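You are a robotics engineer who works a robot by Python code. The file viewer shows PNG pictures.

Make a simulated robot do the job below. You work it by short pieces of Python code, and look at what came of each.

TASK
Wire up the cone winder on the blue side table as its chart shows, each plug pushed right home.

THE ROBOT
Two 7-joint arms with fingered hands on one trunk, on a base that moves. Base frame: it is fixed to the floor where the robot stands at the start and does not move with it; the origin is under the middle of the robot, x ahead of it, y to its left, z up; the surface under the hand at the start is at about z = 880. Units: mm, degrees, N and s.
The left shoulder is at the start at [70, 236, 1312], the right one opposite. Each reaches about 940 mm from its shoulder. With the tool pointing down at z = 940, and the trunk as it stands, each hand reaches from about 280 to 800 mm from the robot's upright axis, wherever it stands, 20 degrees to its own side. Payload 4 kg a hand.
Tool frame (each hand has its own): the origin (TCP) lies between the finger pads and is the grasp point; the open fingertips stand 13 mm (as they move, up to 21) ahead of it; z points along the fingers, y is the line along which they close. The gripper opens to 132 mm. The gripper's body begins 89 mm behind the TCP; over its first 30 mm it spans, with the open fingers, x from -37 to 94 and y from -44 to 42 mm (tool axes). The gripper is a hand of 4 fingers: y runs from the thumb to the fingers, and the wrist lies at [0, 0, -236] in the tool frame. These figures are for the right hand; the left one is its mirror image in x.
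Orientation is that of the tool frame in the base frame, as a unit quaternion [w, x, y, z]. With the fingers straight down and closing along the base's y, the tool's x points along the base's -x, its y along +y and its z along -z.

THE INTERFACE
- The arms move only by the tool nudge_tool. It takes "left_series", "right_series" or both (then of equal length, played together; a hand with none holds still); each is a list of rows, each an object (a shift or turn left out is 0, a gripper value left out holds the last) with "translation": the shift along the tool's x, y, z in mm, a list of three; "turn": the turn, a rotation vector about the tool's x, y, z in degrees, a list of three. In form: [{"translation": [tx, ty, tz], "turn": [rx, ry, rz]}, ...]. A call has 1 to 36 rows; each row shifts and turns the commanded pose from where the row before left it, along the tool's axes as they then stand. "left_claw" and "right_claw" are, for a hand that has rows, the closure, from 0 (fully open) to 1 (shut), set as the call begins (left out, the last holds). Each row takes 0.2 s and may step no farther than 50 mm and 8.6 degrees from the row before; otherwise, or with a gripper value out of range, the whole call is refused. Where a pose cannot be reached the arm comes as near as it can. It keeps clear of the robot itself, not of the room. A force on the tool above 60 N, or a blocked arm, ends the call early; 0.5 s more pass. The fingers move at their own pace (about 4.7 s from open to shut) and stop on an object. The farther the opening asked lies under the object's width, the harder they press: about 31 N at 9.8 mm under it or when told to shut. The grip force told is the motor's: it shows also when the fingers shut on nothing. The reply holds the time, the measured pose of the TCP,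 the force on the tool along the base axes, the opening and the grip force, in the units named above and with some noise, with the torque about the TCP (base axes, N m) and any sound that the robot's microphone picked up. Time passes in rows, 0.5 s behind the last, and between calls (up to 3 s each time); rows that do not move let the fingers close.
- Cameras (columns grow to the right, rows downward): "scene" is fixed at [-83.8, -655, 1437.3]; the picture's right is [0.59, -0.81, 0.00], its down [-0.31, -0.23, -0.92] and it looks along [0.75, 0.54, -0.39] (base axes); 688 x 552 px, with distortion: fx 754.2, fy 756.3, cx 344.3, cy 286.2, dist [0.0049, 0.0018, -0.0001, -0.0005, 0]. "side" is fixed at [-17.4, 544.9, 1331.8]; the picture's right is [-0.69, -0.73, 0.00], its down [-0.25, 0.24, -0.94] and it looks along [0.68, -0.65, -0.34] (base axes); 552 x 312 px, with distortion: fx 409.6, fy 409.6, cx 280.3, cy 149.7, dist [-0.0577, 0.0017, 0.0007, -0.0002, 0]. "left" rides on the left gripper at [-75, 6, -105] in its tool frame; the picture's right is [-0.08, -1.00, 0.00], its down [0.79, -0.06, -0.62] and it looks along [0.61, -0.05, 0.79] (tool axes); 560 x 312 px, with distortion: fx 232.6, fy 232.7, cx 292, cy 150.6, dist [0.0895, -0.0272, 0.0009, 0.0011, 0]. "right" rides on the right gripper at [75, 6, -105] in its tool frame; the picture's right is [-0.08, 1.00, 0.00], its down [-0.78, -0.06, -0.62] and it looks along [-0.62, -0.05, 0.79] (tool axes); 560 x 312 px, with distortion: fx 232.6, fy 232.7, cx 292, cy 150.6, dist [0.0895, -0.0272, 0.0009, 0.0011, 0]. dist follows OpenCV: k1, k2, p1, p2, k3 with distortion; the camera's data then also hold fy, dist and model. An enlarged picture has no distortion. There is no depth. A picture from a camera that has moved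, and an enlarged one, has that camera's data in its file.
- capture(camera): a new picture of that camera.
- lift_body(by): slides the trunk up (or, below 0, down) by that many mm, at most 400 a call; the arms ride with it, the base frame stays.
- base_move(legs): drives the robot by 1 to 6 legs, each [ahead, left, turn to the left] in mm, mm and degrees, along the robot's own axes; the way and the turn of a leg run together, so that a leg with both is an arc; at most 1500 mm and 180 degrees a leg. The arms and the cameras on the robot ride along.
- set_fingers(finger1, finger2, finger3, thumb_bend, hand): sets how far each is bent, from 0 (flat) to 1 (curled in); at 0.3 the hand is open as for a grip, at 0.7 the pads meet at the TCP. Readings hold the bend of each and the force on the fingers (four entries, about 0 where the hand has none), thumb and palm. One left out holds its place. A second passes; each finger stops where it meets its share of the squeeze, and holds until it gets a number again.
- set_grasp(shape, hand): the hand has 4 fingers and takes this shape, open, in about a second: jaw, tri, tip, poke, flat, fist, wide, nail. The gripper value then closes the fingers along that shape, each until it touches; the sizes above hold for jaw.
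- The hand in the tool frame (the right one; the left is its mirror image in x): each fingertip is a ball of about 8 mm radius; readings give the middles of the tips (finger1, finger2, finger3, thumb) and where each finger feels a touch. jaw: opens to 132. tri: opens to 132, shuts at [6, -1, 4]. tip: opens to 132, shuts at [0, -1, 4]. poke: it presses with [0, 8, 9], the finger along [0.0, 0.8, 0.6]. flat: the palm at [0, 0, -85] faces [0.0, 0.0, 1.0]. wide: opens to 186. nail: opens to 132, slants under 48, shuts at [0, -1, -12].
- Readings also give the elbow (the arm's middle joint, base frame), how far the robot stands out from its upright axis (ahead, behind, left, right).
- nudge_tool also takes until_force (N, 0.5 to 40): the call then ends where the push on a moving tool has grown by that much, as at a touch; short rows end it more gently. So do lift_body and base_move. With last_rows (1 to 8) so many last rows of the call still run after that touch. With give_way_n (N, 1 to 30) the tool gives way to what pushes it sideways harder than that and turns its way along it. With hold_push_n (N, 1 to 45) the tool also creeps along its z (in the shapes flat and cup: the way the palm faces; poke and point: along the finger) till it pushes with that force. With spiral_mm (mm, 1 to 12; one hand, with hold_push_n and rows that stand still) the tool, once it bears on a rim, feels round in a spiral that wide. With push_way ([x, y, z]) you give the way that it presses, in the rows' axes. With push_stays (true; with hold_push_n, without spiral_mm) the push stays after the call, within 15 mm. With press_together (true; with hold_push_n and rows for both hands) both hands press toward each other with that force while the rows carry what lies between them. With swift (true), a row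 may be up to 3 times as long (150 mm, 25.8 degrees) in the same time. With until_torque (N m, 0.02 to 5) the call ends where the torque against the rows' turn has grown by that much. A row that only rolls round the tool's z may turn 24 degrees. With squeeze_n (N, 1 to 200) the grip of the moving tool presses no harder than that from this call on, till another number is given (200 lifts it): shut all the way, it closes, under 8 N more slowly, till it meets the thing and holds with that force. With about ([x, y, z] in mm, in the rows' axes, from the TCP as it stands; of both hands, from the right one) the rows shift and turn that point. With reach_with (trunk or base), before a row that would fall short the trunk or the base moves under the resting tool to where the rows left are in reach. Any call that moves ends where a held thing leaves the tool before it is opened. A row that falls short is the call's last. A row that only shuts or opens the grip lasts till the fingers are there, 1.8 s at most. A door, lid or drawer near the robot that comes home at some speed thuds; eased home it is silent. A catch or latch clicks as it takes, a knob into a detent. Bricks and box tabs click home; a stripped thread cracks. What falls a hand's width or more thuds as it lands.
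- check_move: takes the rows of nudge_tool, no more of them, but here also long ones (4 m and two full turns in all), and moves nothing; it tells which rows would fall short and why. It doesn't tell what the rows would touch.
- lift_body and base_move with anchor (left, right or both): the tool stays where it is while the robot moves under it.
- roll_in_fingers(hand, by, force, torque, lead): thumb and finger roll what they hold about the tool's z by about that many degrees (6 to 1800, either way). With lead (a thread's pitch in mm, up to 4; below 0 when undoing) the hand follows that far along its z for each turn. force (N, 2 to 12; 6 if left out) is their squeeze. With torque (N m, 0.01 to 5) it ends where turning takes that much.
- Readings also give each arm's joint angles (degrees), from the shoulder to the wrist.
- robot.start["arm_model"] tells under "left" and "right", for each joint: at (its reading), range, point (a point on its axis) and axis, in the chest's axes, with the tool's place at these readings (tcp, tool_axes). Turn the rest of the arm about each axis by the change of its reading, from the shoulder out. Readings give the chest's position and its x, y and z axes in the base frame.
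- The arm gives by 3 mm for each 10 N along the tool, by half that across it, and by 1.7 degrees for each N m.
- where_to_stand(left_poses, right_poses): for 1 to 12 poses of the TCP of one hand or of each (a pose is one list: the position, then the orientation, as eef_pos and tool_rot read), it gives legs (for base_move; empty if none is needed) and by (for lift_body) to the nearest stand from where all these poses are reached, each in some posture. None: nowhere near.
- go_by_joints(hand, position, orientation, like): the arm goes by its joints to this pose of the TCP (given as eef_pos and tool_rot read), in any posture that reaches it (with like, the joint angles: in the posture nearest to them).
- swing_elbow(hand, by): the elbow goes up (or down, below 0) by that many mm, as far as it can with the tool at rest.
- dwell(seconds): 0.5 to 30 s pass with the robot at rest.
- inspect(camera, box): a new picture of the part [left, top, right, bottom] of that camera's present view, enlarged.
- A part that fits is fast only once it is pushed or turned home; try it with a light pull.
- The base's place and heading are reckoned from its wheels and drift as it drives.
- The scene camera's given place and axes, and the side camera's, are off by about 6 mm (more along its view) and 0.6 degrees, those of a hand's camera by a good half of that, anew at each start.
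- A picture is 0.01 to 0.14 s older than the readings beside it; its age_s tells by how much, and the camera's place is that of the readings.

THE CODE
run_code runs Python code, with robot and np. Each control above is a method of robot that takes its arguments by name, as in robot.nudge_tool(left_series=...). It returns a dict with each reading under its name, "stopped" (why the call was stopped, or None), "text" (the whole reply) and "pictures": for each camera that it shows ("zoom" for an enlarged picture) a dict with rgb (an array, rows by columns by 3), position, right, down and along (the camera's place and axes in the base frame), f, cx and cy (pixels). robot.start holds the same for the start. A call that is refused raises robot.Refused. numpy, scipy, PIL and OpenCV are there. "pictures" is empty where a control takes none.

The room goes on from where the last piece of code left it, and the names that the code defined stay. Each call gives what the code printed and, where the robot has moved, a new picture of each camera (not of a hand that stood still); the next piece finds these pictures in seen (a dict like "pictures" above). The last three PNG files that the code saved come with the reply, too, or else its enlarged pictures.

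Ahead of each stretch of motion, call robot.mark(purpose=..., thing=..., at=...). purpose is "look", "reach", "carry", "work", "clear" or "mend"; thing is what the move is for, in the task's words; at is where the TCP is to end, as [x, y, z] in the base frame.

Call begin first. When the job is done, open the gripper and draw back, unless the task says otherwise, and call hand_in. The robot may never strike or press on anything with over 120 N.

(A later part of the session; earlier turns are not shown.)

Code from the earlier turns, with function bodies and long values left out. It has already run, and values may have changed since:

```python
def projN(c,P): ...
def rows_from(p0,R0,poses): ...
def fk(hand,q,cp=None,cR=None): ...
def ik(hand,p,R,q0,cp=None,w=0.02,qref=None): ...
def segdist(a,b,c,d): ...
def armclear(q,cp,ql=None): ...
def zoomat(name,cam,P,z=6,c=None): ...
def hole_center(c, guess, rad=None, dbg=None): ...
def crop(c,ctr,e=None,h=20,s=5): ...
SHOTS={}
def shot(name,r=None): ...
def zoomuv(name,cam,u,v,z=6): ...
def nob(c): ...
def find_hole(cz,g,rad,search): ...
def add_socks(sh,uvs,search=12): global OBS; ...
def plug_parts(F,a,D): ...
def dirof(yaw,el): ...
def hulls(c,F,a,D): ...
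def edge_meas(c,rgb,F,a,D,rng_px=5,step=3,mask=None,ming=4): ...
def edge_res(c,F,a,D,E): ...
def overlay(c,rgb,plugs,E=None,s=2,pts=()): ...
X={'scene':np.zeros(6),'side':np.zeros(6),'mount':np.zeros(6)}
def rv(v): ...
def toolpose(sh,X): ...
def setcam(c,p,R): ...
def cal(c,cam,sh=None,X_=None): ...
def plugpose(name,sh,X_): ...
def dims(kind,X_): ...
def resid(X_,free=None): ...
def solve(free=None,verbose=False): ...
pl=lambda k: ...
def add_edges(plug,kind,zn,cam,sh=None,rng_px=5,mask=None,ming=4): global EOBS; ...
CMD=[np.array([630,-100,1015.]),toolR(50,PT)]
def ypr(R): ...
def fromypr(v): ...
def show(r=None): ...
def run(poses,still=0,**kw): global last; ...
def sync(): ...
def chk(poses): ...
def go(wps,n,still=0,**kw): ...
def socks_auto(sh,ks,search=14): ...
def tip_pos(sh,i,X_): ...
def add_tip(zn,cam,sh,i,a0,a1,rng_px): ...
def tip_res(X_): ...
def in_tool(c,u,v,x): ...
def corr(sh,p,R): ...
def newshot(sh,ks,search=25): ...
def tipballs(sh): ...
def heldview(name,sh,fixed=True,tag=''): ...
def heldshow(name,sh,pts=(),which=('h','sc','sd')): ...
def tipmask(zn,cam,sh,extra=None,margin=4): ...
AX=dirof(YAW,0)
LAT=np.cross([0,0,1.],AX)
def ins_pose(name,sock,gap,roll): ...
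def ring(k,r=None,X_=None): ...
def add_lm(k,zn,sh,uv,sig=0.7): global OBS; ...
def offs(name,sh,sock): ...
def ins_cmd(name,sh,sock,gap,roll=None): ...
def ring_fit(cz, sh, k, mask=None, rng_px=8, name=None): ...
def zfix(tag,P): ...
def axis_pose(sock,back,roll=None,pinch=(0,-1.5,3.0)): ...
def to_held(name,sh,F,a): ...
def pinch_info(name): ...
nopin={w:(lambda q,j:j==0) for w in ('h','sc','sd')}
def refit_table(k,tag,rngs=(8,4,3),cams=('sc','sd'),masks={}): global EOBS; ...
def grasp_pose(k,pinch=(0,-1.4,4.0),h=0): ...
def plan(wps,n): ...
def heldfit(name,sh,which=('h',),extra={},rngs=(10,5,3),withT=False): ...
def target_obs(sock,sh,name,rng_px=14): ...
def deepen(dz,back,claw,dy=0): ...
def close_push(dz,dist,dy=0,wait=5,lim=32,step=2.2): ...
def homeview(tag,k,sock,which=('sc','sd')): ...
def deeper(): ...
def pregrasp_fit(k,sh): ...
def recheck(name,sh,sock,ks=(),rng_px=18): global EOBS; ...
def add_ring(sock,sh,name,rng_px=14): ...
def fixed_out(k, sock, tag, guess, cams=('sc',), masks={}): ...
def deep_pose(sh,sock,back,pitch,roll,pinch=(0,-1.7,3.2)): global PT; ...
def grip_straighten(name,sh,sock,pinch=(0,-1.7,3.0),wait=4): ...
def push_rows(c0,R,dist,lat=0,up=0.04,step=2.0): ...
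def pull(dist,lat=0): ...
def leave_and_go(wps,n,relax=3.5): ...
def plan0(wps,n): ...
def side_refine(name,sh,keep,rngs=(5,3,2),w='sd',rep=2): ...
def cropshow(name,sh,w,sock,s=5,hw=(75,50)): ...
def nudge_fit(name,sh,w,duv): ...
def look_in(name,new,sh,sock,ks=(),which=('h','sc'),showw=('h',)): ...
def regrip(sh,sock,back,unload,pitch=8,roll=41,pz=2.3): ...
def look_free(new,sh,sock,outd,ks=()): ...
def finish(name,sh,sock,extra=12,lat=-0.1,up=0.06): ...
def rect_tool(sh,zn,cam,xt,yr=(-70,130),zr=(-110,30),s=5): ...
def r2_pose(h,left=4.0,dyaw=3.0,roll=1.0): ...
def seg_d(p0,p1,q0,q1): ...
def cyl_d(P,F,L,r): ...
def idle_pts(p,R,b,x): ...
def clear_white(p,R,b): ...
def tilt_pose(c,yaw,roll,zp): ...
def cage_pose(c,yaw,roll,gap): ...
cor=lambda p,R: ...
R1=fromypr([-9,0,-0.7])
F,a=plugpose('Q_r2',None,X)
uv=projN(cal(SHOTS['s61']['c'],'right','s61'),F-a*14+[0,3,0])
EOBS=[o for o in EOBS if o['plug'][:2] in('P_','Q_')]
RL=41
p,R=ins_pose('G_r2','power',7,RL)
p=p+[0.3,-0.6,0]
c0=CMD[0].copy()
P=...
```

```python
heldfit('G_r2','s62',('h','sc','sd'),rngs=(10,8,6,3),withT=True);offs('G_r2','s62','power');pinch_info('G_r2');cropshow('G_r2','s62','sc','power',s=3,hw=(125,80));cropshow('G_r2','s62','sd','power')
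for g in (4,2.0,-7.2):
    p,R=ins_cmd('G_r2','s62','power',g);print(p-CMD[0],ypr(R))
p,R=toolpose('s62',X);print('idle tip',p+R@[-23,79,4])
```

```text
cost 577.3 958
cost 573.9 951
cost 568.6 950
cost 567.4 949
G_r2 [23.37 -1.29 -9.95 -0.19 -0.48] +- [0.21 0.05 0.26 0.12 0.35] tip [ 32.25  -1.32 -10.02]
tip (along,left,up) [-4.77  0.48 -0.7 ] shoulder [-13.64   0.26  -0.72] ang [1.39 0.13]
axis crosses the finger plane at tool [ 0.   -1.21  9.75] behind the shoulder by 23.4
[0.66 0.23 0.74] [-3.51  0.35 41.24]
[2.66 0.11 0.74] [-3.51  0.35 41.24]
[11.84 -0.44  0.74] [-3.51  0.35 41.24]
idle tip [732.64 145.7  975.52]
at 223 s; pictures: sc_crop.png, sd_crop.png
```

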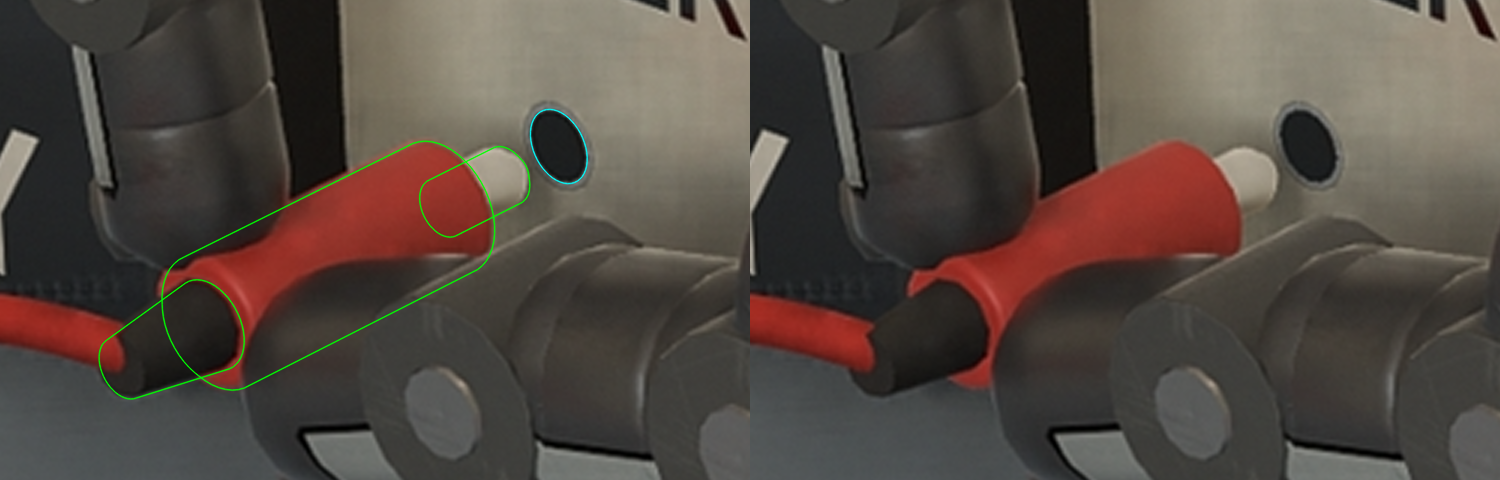

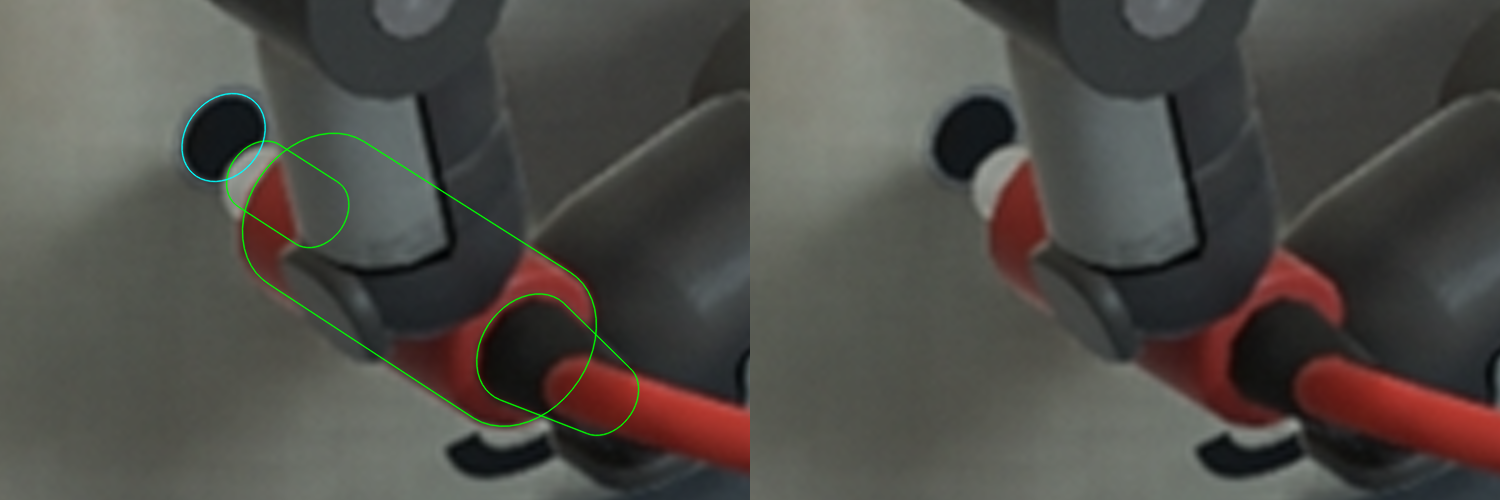

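```python
robot.mark(purpose='work',thing='red plug into SPEED CONTROL POWER',at=[float(v) for v in ins_cmd('G_r2','s62','power',-7.2)[0]])
run([ins_cmd('G_r2','s62','power',g) for g in (3.9,2.6,1.7)],still=1)
newshot('s63',[]);X['T_s63']=X['T_s62'].copy();heldview('G_r2','s63');heldfit('G_r2','s63',('h','sc','sd'),rngs=(12,8,5,3),withT=True);offs('G_r2','s63','power');print(X['T_s63'])
cropshow('G_r2','s63','sc','power',s=3,hw=(125,80));cropshow('G_r2','s63','sd','power')
uv=projN(cal(SHOTS['s63']['c'],'right','s63'),X['L_power']-AX*6);zoomuv('s63_k','right',uv[0],uv[1],6);heldshow('G_r2','s63',[ring('power')],('k',))
```

```text
t 224.3 stopped None pos [711.1  85.5 927.4] ypr [-3.5   0.52 41.24] err [ 0.89  1.4  -0.05] [ 0.01  0.17 -0.01]
right_ft_force: [0.2, 0.0, -0.7] | right_moment: [0.01, -0.02, -0.02] | right_width: 5.3 | right_finger_force: 15.2 | right_bend: [0.25, 0.69, 0.25, 0.68] | right_finger forces: [0.0, 12.9, 0.0, 0.0, 13.1, 0.0] | right_fingertips: [[23.1, 78.6, 2.9], [0.0, 10.1, 5.0], [-22.7, 79.0, 4.0], [-0.3, -12.3, 3.8]] | right_touch: [-, [-0.4, 5.0, 5.7], -, [-0.2, -5.7, 5.5]] | right_joint angles: [79.3, 44.8, -97.6, 75.1, -39.7, 21.0, 56.5] | right joints allow a turn about the tool's z of: [140.0, -250.0] | chest position: [18.9, 49.4, 1307.5]
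s63 cam in tool [  75.81    5.14 -104.92] [-29.   -31.3   90.63]
est [710.64  85.26 927.  ] [-3.59  0.51 41.23]
cost 597.2 1140
cost 596.6 1144
cost 591.5 1140
cost 591.5 1141
G_r2 [23.33 -1.29 -9.87 -0.2  -0.46] +- [0.11 0.04 0.13 0.09 0.23] tip [32.21 -1.32 -9.94]
tip (along,left,up) [-1.42  0.08  0.41] shoulder [-10.3    0.08   0.4 ] ang [-0.02  0.05]
[ 0.42 -0.92  0.78 -0.   -0.01 -0.02]
at 224 s; pictures: scene, right, side, sc_crop.png, sd_crop.png, k.png
```

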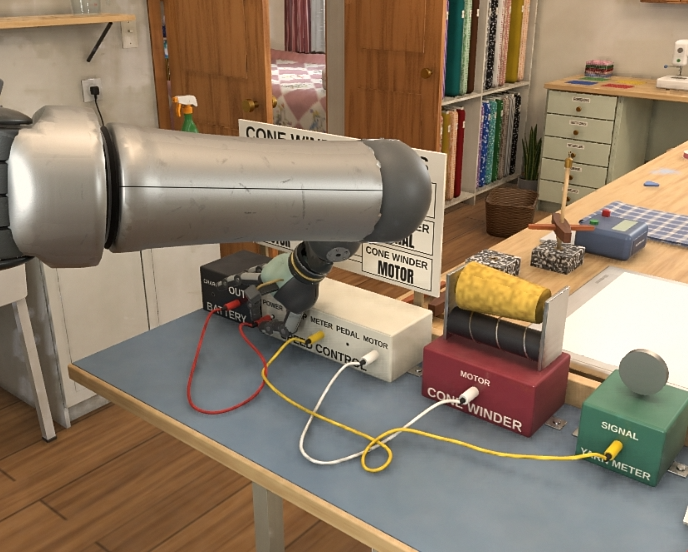

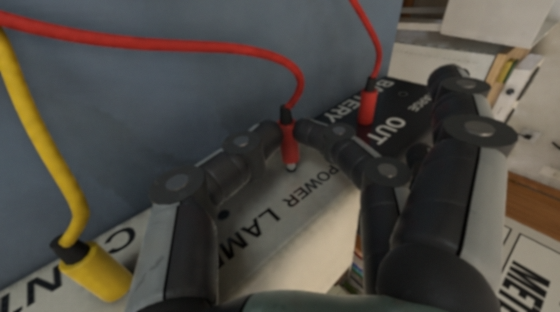

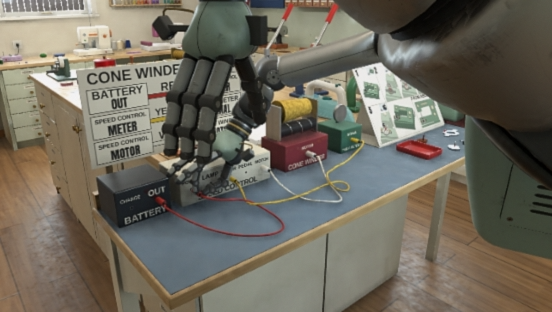

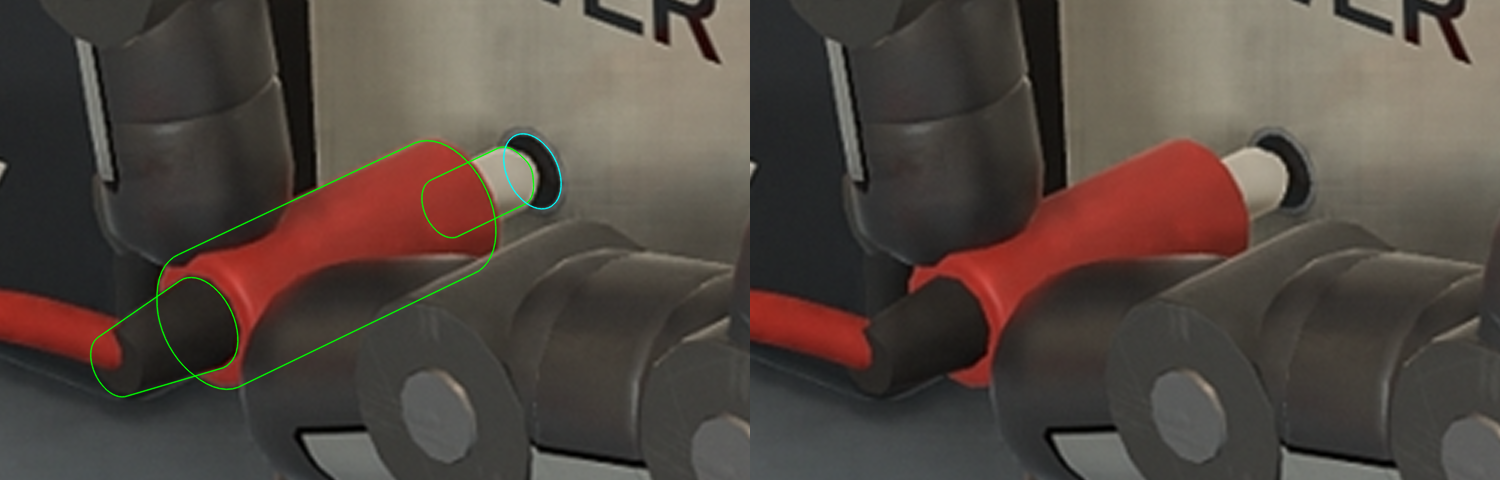

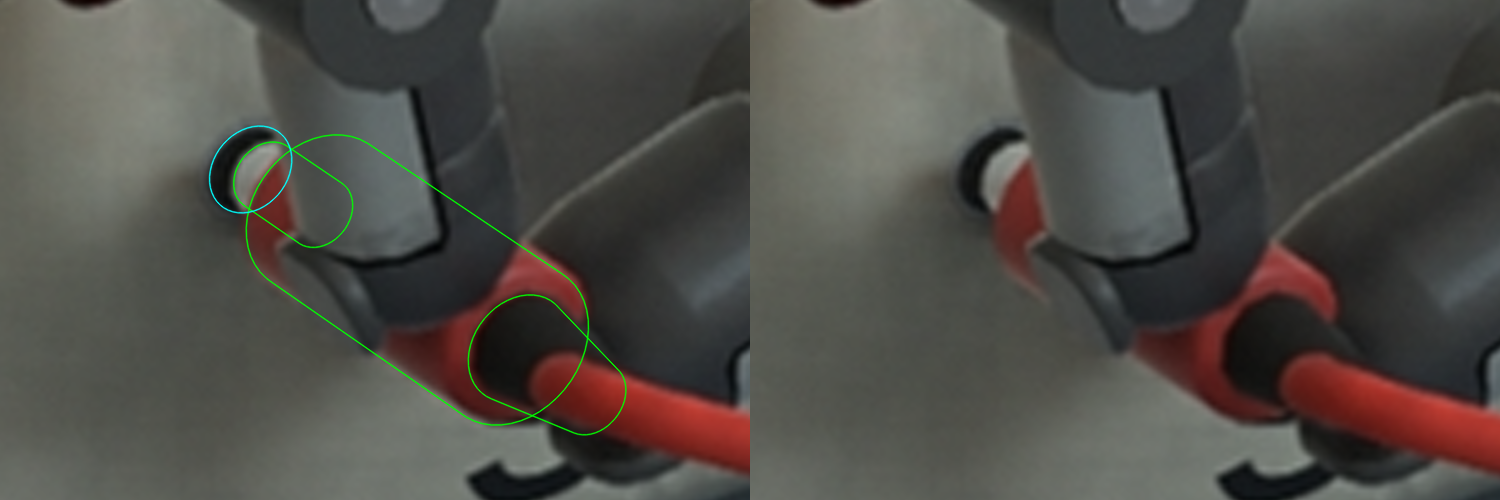

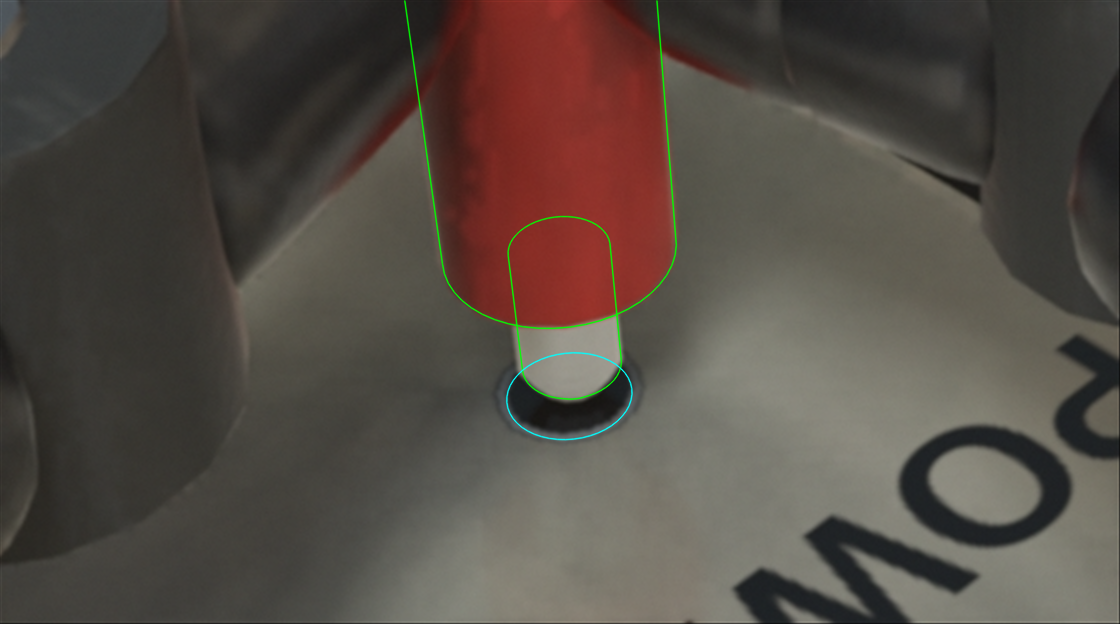

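```python
P=[ins_cmd('G_r2','s63','power',g) for g in (0.8,-0.5,-2.0,-3.5,-5.0,-6.2,-6.9)]
P=[(p+[0,0,0.15],R) for p,R in P]
run(P,still=2)
newshot('s64',[]);X['T_s64']=X['T_s63'].copy();X['G_r2b']=X['G_r2'].copy();heldview('G_r2b','s64');heldfit('G_r2b','s64',('h','sc','sd'),nopin,rngs=(18,12,8,3),withT=True);offs('G_r2b','s64','power');pinch_info('G_r2b');print('est-cmd',toolpose('s64',X)[0]-CMD[0])
cropshow('G_r2b','s64','sc','power',s=3,hw=(125,80));cropshow('G_r2b','s64','sd','power');heldshow('G_r2b','s64',[ring('power')],('h',))
```

```text
t 226.2 stopped None pos [714.7  84.2 927.1] ypr [-3.42  0.31 41.12] err [-3.83  0.66 -0.14] [0.07 0.01 0.11]
right_ft_force: [-4.8, -1.1, -0.2] | right_mean force: [-5.44, -0.46, 0.44] | right_moment: [-0.01, 0.0, 0.0] | right_width: 5.3 | right_finger_force: 15.1 | right_bend: [0.25, 0.69, 0.25, 0.68] | right_finger forces: [0.0, 13.2, 0.0, 0.0, 13.5, 0.0] | right_fingertips: [[23.1, 78.6, 2.9], [0.0, 10.1, 5.0], [-22.7, 79.0, 4.0], [-0.3, -12.3, 3.8]] | right_touch: [-, [0.1, 4.8, 6.1], -, [0.1, -6.7, 5.7]] | right_joint angles: [79.4, 43.8, -97.8, 72.9, -40.0, 22.3, 55.8] | right joints allow a turn about the tool's z of: [140.0, -250.0] | chest position: [16.7, 49.7, 1307.3]
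s64 cam in tool [  74.26    6.45 -104.81] [-28.79 -31.03  90.53]
est [714.78  84.43 926.98] [-3.35  0.25 41.11]
cost 601.8 941
cost 583.0 927
cost 581.2 931
cost 577.1 930
G_r2b [22.84 -1.28 -9.28 -0.12  0.34] +- [0.26 0.09 0.32 0.18 0.59] tip [31.72 -1.3  -9.23]
tip (along,left,up) [ 2.37 -0.15  0.14] shoulder [-6.5  -0.12  0.07] ang [-0.24  0.42]
axis crosses the finger plane at tool [ 0.   -1.23  9.42] behind the shoulder by 22.8
est-cmd [-3.13  0.63 -0.12]
at 226 s; pictures: scene, right, side, sc_crop.png, sd_crop.png, h.png
```

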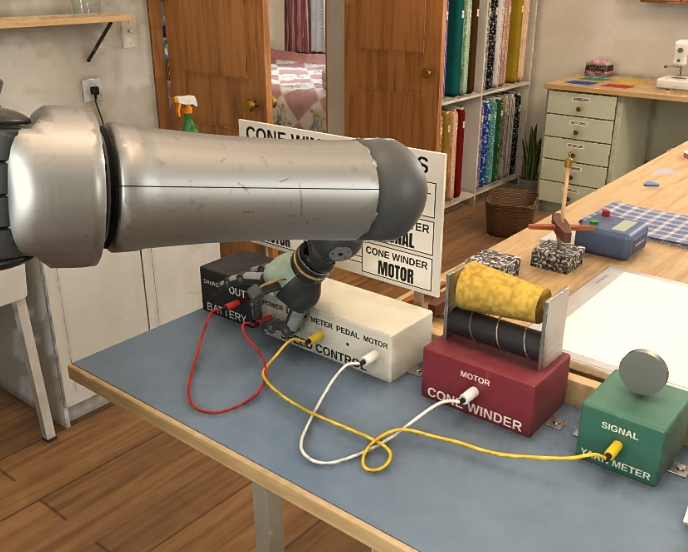

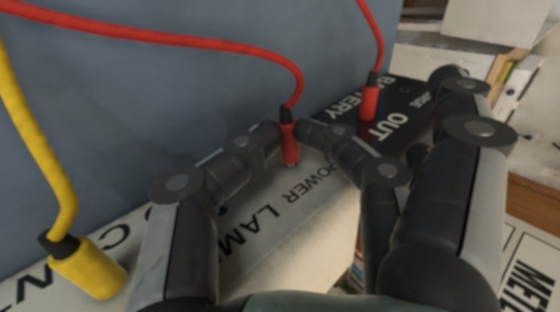

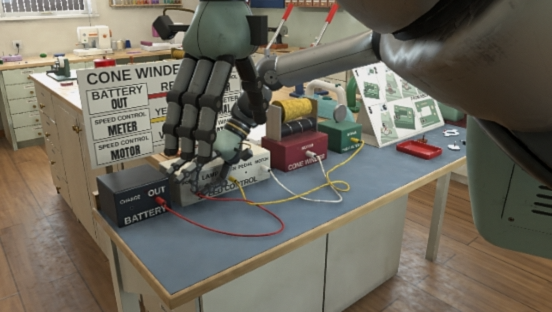

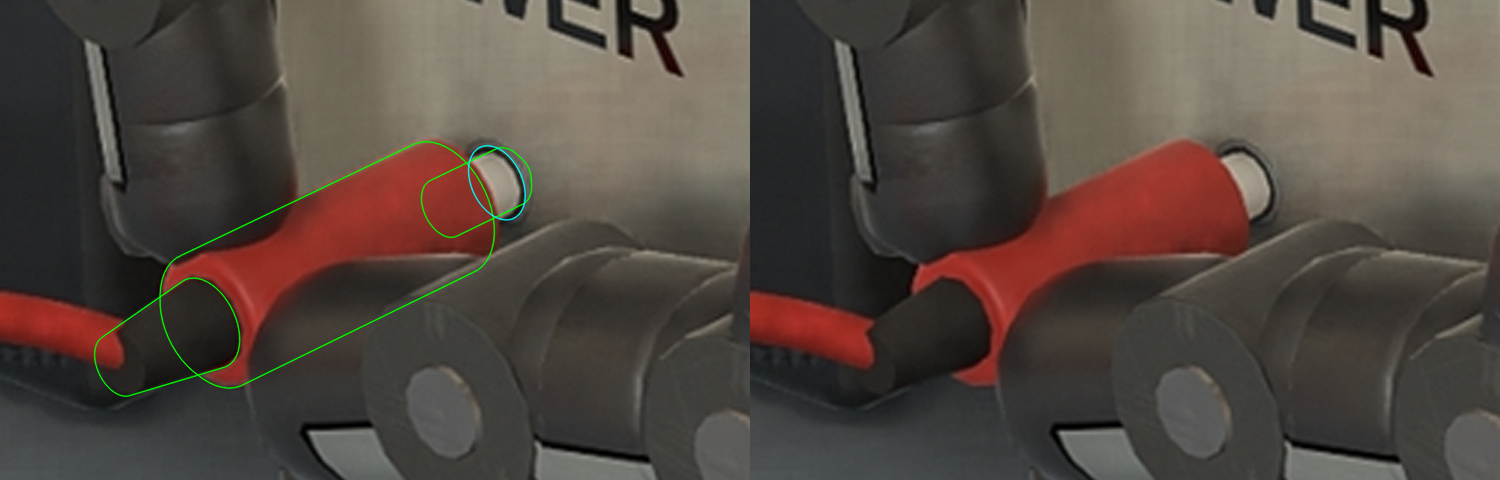

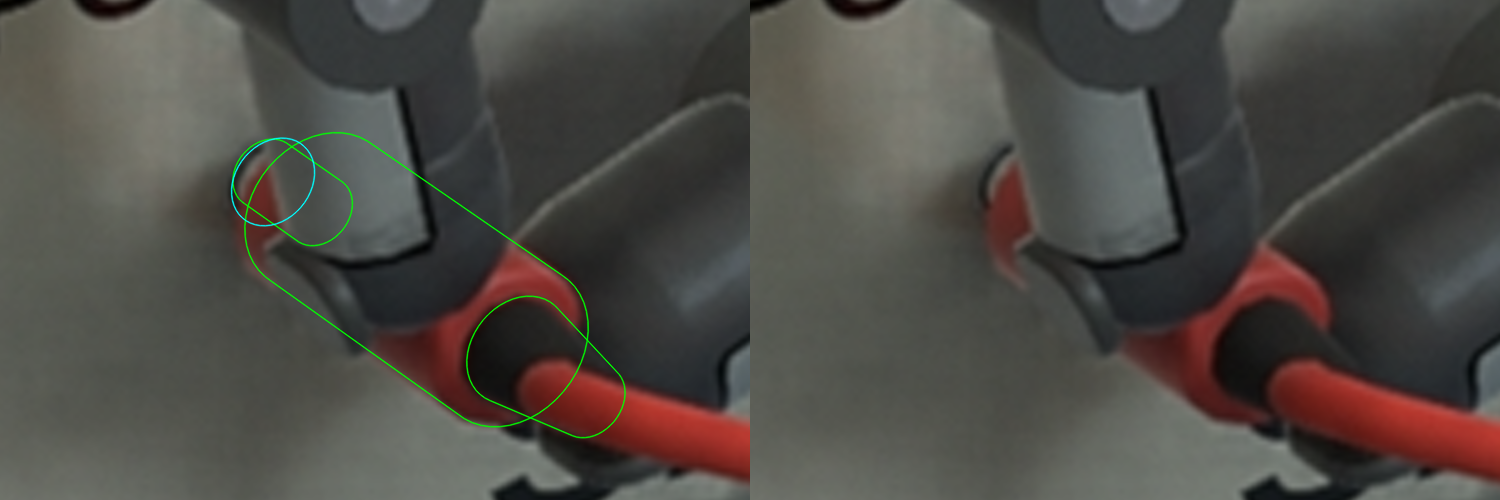

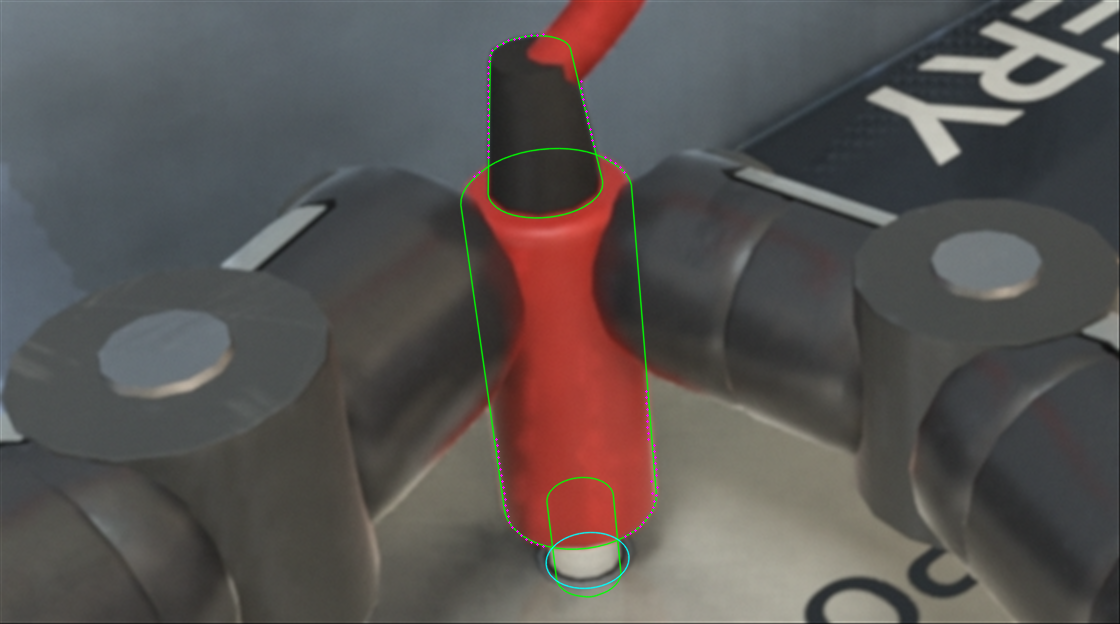

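```python
run(push_rows(CMD[0].copy(),CMD[1],2.7,lat=0.0,up=0.0,step=1.2),still=2)
EOBS=[o for o in EOBS if o['plug'][:2] in('P_','Q_')]
newshot('s65',[]);X['T_s65']=X['T_s64'].copy();X['G_r2c']=X['G_r2b'].copy();heldview('G_r2c','s65');heldfit('G_r2c','s65',('h','sc','sd'),nopin,rngs=(18,12,8,3),withT=True);offs('G_r2c','s65','power');pinch_info('G_r2c');print('est-cmd',toolpose('s65',X)[0]-CMD[0])
cropshow('G_r2c','s65','sc','power',s=3,hw=(125,80));cropshow('G_r2c','s65','sd','power')
```

```text
t 227.5 stopped None pos [717.9  84.9 926.5] ypr [-3.38  0.22 40.65] err [-3.32  1.52 -0.74] [ 0.11 -0.08 -0.36]
right_ft_force: [-9.6, 0.0, 0.4] | right_mean force: [-8.59, -0.68, 0.47] | right_moment: [0.01, 0.06, 0.04] | right_width: 5.3 | right_finger_force: 15.1 | right_bend: [0.25, 0.69, 0.25, 0.68] | right_finger forces: [0.0, 13.5, 0.1, 0.1, 13.6, 0.1] | right_fingertips: [[23.1, 78.6, 2.9], [0.0, 10.1, 5.0], [-22.7, 79.0, 4.0], [-0.3, -12.3, 3.8]] | right_touch: [-, [0.6, 5.0, 6.7], -, [0.3, -6.3, 6.0]] | right_joint angles: [79.7, 43.2, -97.9, 72.1, -40.5, 22.5, 55.8] | right joints allow a turn about the tool's z of: [140.0, -250.0] | chest position: [17.5, 49.7, 1308.0]
s65 cam in tool [  74.78    4.9  -105.56] [-29.03 -31.2   90.66]
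est [717.82  84.43 926.25] [-3.45  0.2  40.68]
cost 596.8 941
cost 582.3 927
cost 582.0 929
cost 577.0 924
G_r2c [22.08 -1.34 -8.91 -0.32 -0.56] +- [0.26 0.1  0.32 0.19 0.55] tip [30.96 -1.39 -8.99]
tip (along,left,up) [ 4.19  0.05 -0.1 ] shoulder [-4.68  0.03 -0.04] ang [ 0.1  -0.43]
axis crosses the finger plane at tool [ 0.   -1.22  8.69] behind the shoulder by 22.1
est-cmd [-3.22  1.18 -0.41]
at 228 s; pictures: scene, side, sc_crop.png, sd_crop.png
```

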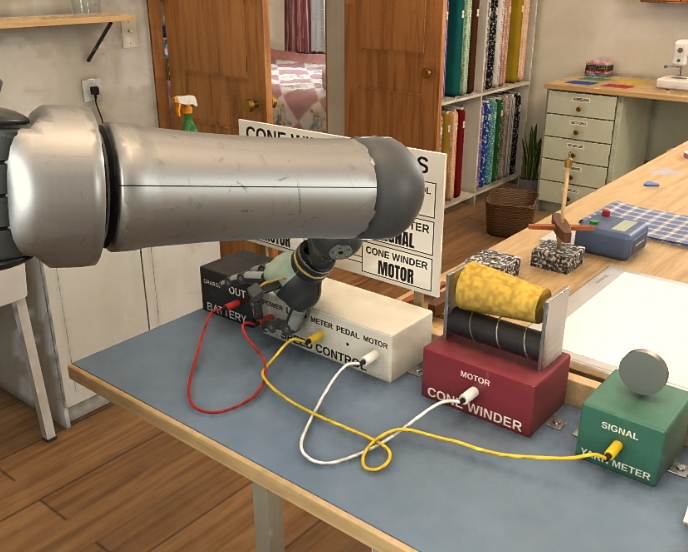

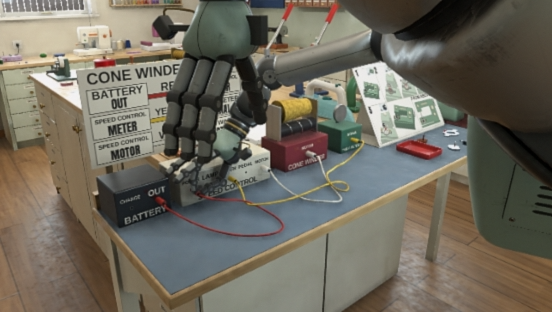

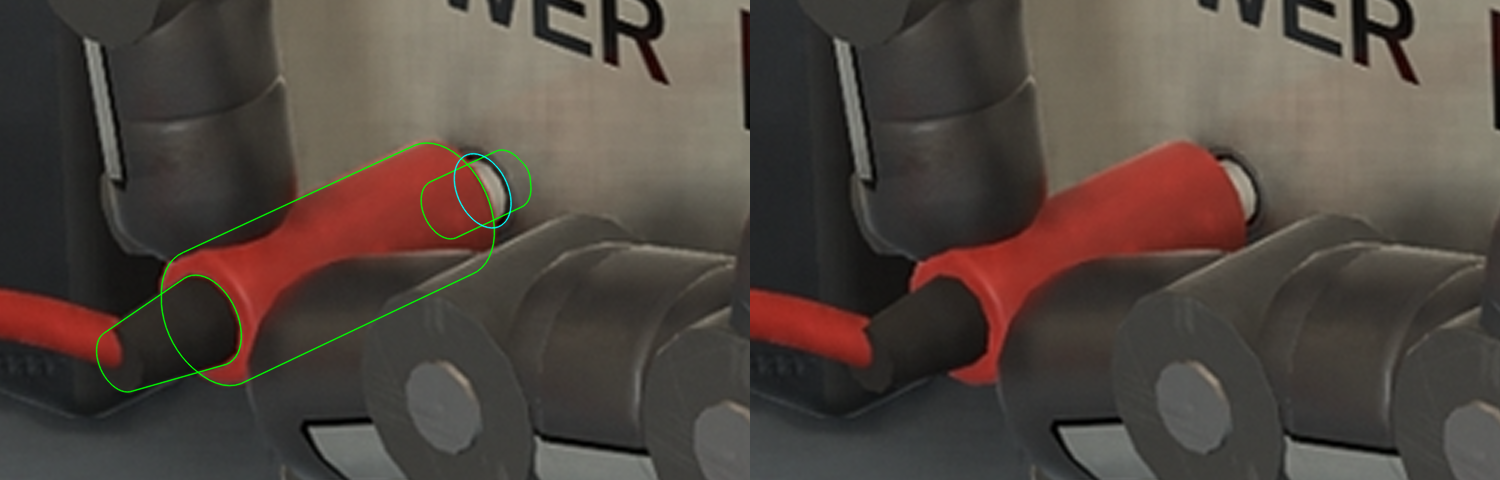

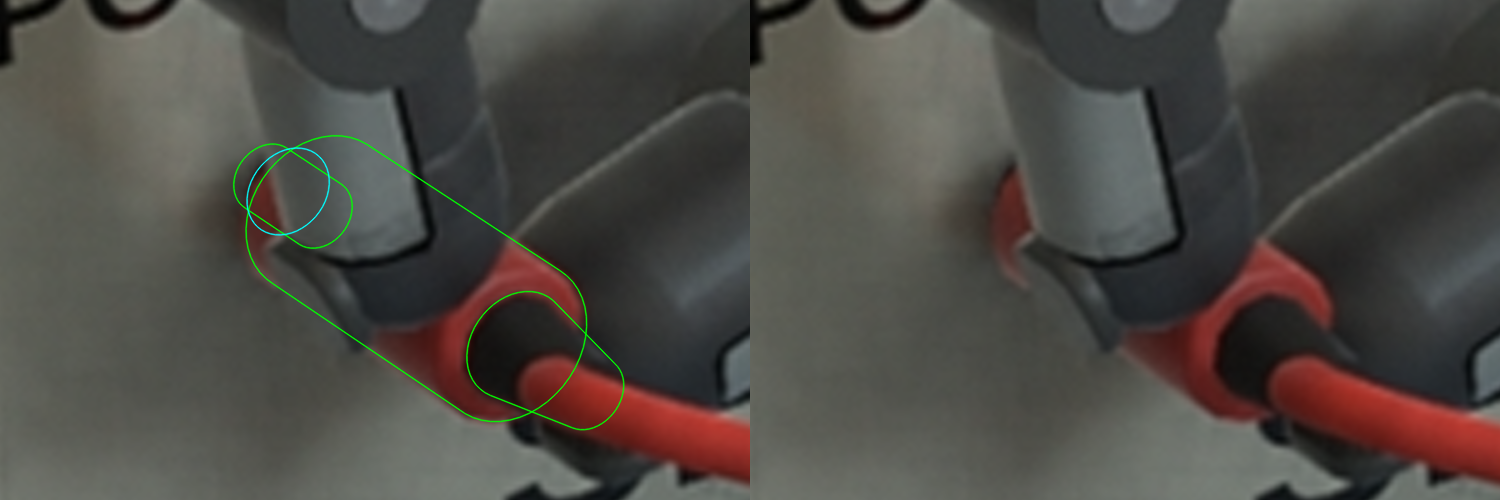

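```python
c0=CMD[0].copy()
run([(c0-s*(AX-LAT*0.15+[0,0,0.08])*3.7,CMD[1]) for s in [0.6,1]])
p,R=deep_pose('s63','power',26.3,8,44,pinch=(0,-1.7,3.4));p=p+[0.6,0,0];print(p-CMD[0],ypr(R),'idle tip',p+R@[-23,78,4])
run([(CMD[0].copy(),CMD[1])]+plan([(p,R)],4),still=1,right_claw=0.87)
EOBS=[o for o in EOBS if o['plug'][:2] in('P_','Q_')]
look_free('G_r2d','s66','power',4.9)
```

```text
t 228.1 stopped None pos [717.4  84.8 926.3] ypr [-3.42  0.32 40.76] err [-0.16  0.64 -0.65] [ 0.07  0.02 -0.25]
right_ft_force: [-4.2, -0.5, 0.2] | right_moment: [-0.03, -0.03, 0.03] | right_width: 5.3 | right_finger_force: 15.1 | right_bend: [0.25, 0.69, 0.25, 0.68] | right_finger forces: [0.0, 13.3, 0.0, 0.1, 13.4, 0.1] | right_fingertips: [[23.1, 78.6, 2.9], [0.0, 10.1, 5.0], [-22.7, 79.0, 4.0], [-0.3, -12.3, 3.8]] | right_touch: [-, [-0.1, 5.1, 6.1], -, [0.3, -6.2, 5.6]] | right_joint angles: [79.6, 43.6, -97.7, 72.8, -40.4, 22.0, 55.9] | right joints allow a turn about the tool's z of: [140.0, -250.0] | chest position: [17.2, 49.7, 1308.6]
[ 0.44  3.78 -4.35] [-8.92  5.57 44.29] idle tip [744.75 143.08 976.19]
t 230.3 stopped None pos [717.7  87.9 921.8] ypr [-9.03  5.77 44.1 ] err [-0.3  -0.04 -0.79] [-0.11  0.2  -0.19]
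right_ft_force: [-0.7, -0.5, 0.2] | right_moment: [0.03, -0.01, -0.01] | right_width: 17.1 | right_finger_force: 0.1 | right_bend: [0.02, 0.65, 0.02, 0.65] | right_finger forces: [0.1, 0.0, 0.0, 0.0, 0.1, 0.1] | right_fingertips: [[23.4, 102.8, -12.0], [-0.2, 16.1, 5.1], [-23.1, 102.1, -11.9], [0.0, -18.2, 2.9]] | right_joint angles: [75.1, 48.5, -94.9, 81.6, -32.3, 11.5, 58.1] | right joints allow a turn about the tool's z of: [150.0, -250.0] | chest position: [18.4, 49.9, 1307.6]
s66 cam in tool [  74.84    5.31 -107.42] [-28.98 -31.36  90.52]
est [717.47  87.02 922.15] [-9.1   5.8  44.06]
cost 672.9 1082
cost 609.6 1062
cost 600.9 1073
cost 593.3 1067
G_r2d [21.45 -0.28 -7.67  0.8  -6.93] +- [0.26 0.05 0.33 0.12 0.43] tip [30.26 -0.16 -8.74]
tip (along,left,up) [ 4.16 -0.19  0.04] shoulder [-4.71 -0.14 -0.17] ang [-0.28  1.36]
axis crosses the finger plane at tool [ 0.   -0.58  5.06] behind the shoulder by 21.6
est-cmd [-0.14 -1.71  0.06]
at 230 s; pictures: scene, right, side, h.png, sd_crop.png, sc_crop.png
```

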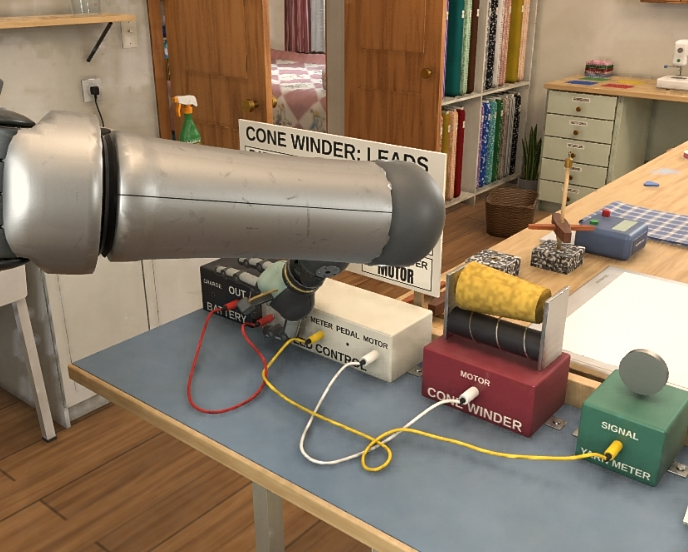

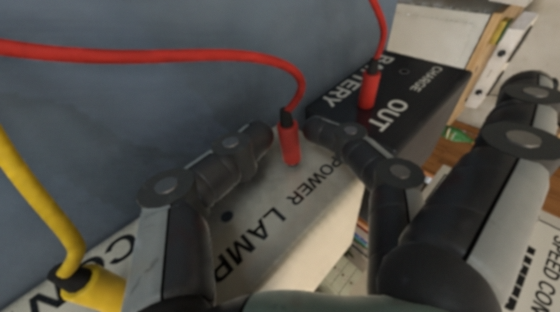

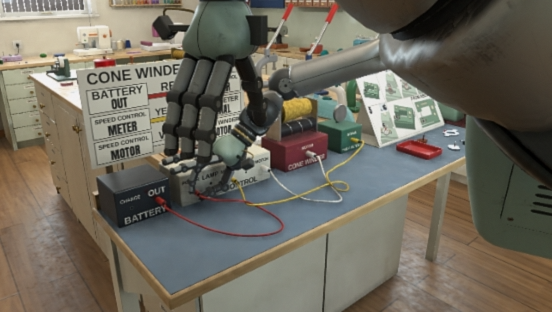

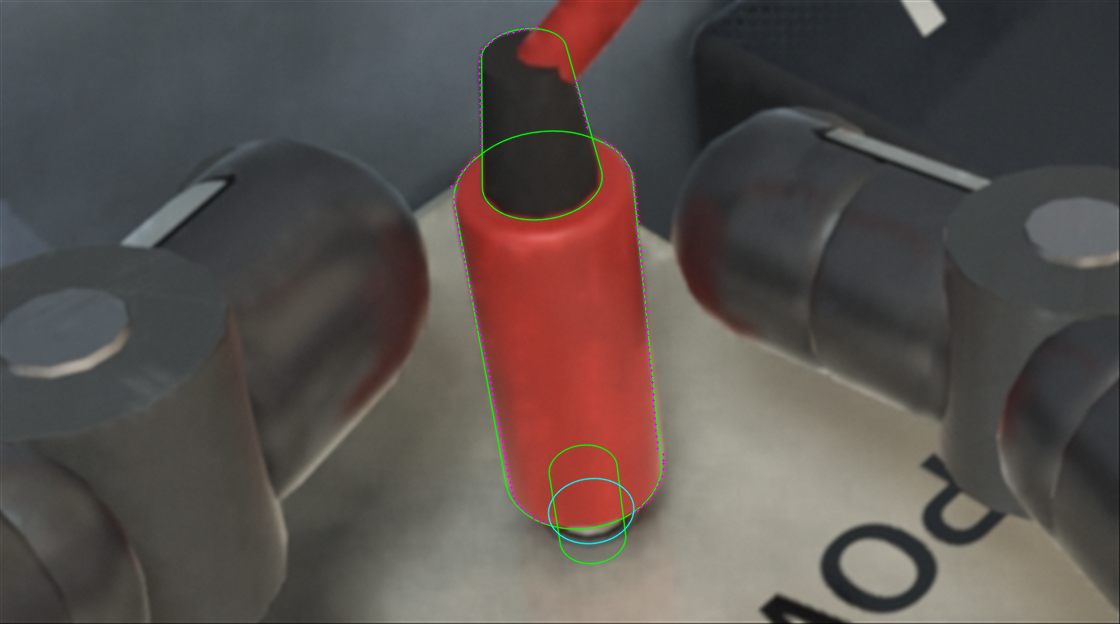

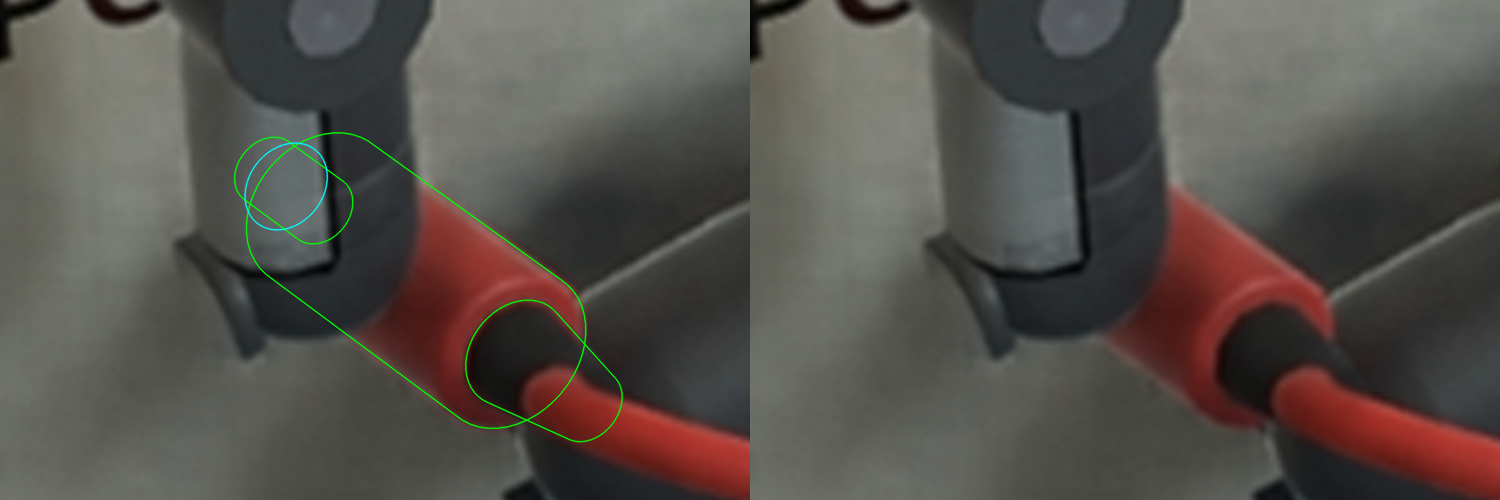

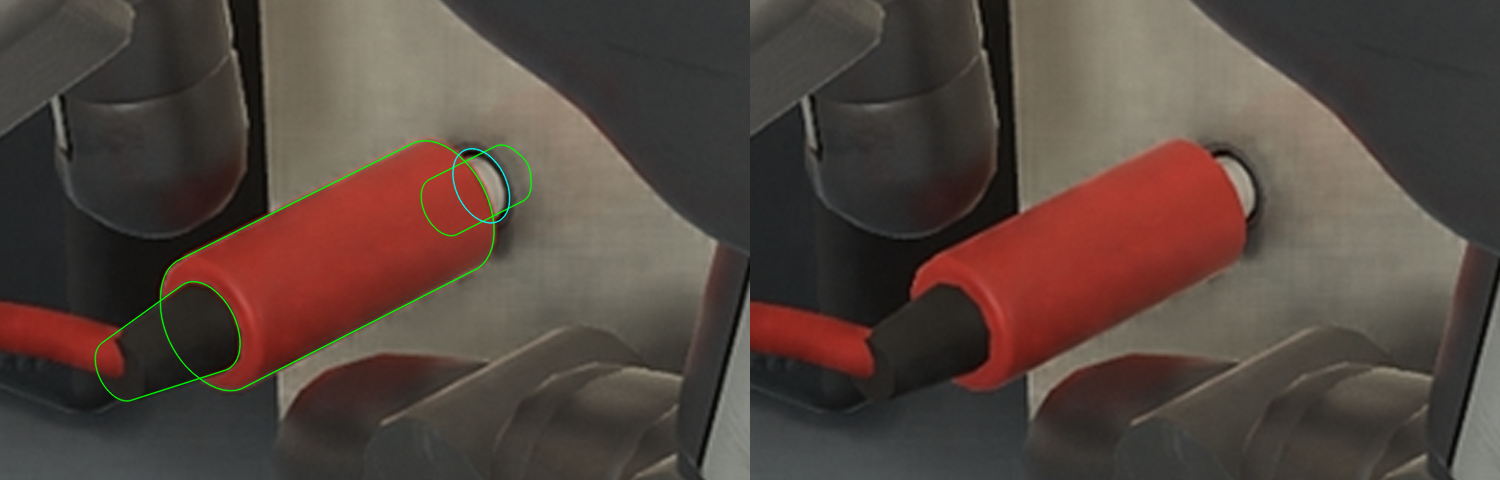

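```python
A,B,outd=grip_straighten('G_r2d','s66','power',pinch=(0,-1.3,3.9));print(A[0]-CMD[0],ypr(A[1])-ypr(CMD[1]),B[0]-CMD[0],outd)
run([(A[0],CMD[1])],still=5,right_claw=1.0,squeeze_n=200)
EOBS=[o for o in EOBS if o['plug'][:2] in('P_','Q_')]
newshot('s67',[]);X['T_s67']=X['T_s66'].copy();to_held('G_r2e','s67',X['L_power']-AX*4.7,AX);heldview('G_r2e','s67');heldfit('G_r2e','s67',('h','sc','sd'),nopin,rngs=(24,16,10,6,3),withT=True);offs('G_r2e','s67','power');pinch_info('G_r2e');print('est-cmd',toolpose('s67',X)[0]-CMD[0])
cropshow('G_r2e','s67','sc','power',s=3,hw=(125,80));cropshow('G_r2e','s67','sd','power');heldshow('G_r2e','s67',[ring('power')],('h',))
```

```text
axis crosses the finger plane at tool [ 0.   -0.58  5.06] behind the shoulder by 21.6
[ 0.15  1.31 -0.35] [-0.3   1.35  0.14] [0.24 1.34 0.35] 4.710131399500603
t 232.0 stopped None pos [718.3  87.7 922.1] ypr [-9.02  5.77 44.06] err [ 0.15 -1.55 -0.14] [-0.1   0.2  -0.23]
right_ft_force: [-0.7, -0.5, 0.8] | right_mean force: [0.08, -0.31, -0.01] | right_moment: [0.02, -0.01, -0.01] | right_width: 8.2 | right_finger_force: 31.2 | right_bend: [0.18, 0.7, 0.19, 0.67] | right_finger forces: [0.0, 28.4, 0.1, 0.0, 28.9, 0.0] | right_fingertips: [[23.7, 86.5, 0.0], [0.7, 10.0, 4.8], [-23.5, 85.1, -0.8], [-0.1, -13.2, 1.4]] | right_touch: [-, [0.5, 5.3, 4.1], -, [-0.2, -6.8, 2.1]] | right_joint angles: [75.0, 48.2, -94.8, 81.4, -32.3, 11.5, 58.1] | right joints allow a turn about the tool's z of: [150.0, -250.0] | chest position: [18.6, 50.1, 1307.6]
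s67 cam in tool [  75.72    6.35 -104.64] [-28.93 -31.18  90.54]
est [717.91  87.98 921.9 ] [-9.02  5.76 44.06]
cost 617.6 933
cost 590.6 933
cost 585.7 932
cost 582.1 930
cost 580.0 927
G_r2e [21.36 -1.31 -5.56  0.33 -9.03] +- [0.38 0.08 0.41 0.17 0.52] tip [30.12 -1.26 -6.95]
tip (along,left,up) [ 3.93 -0.25  0.08] shoulder [-4.95 -0.39  0.16] ang [ 0.9  -0.52]
axis crosses the finger plane at tool [ 0.   -1.43  2.17] behind the shoulder by 21.6
est-cmd [-0.01 -1.13 -0.03]
at 232 s; pictures: scene, right, side, sc_crop.png, sd_crop.png, h.png
```

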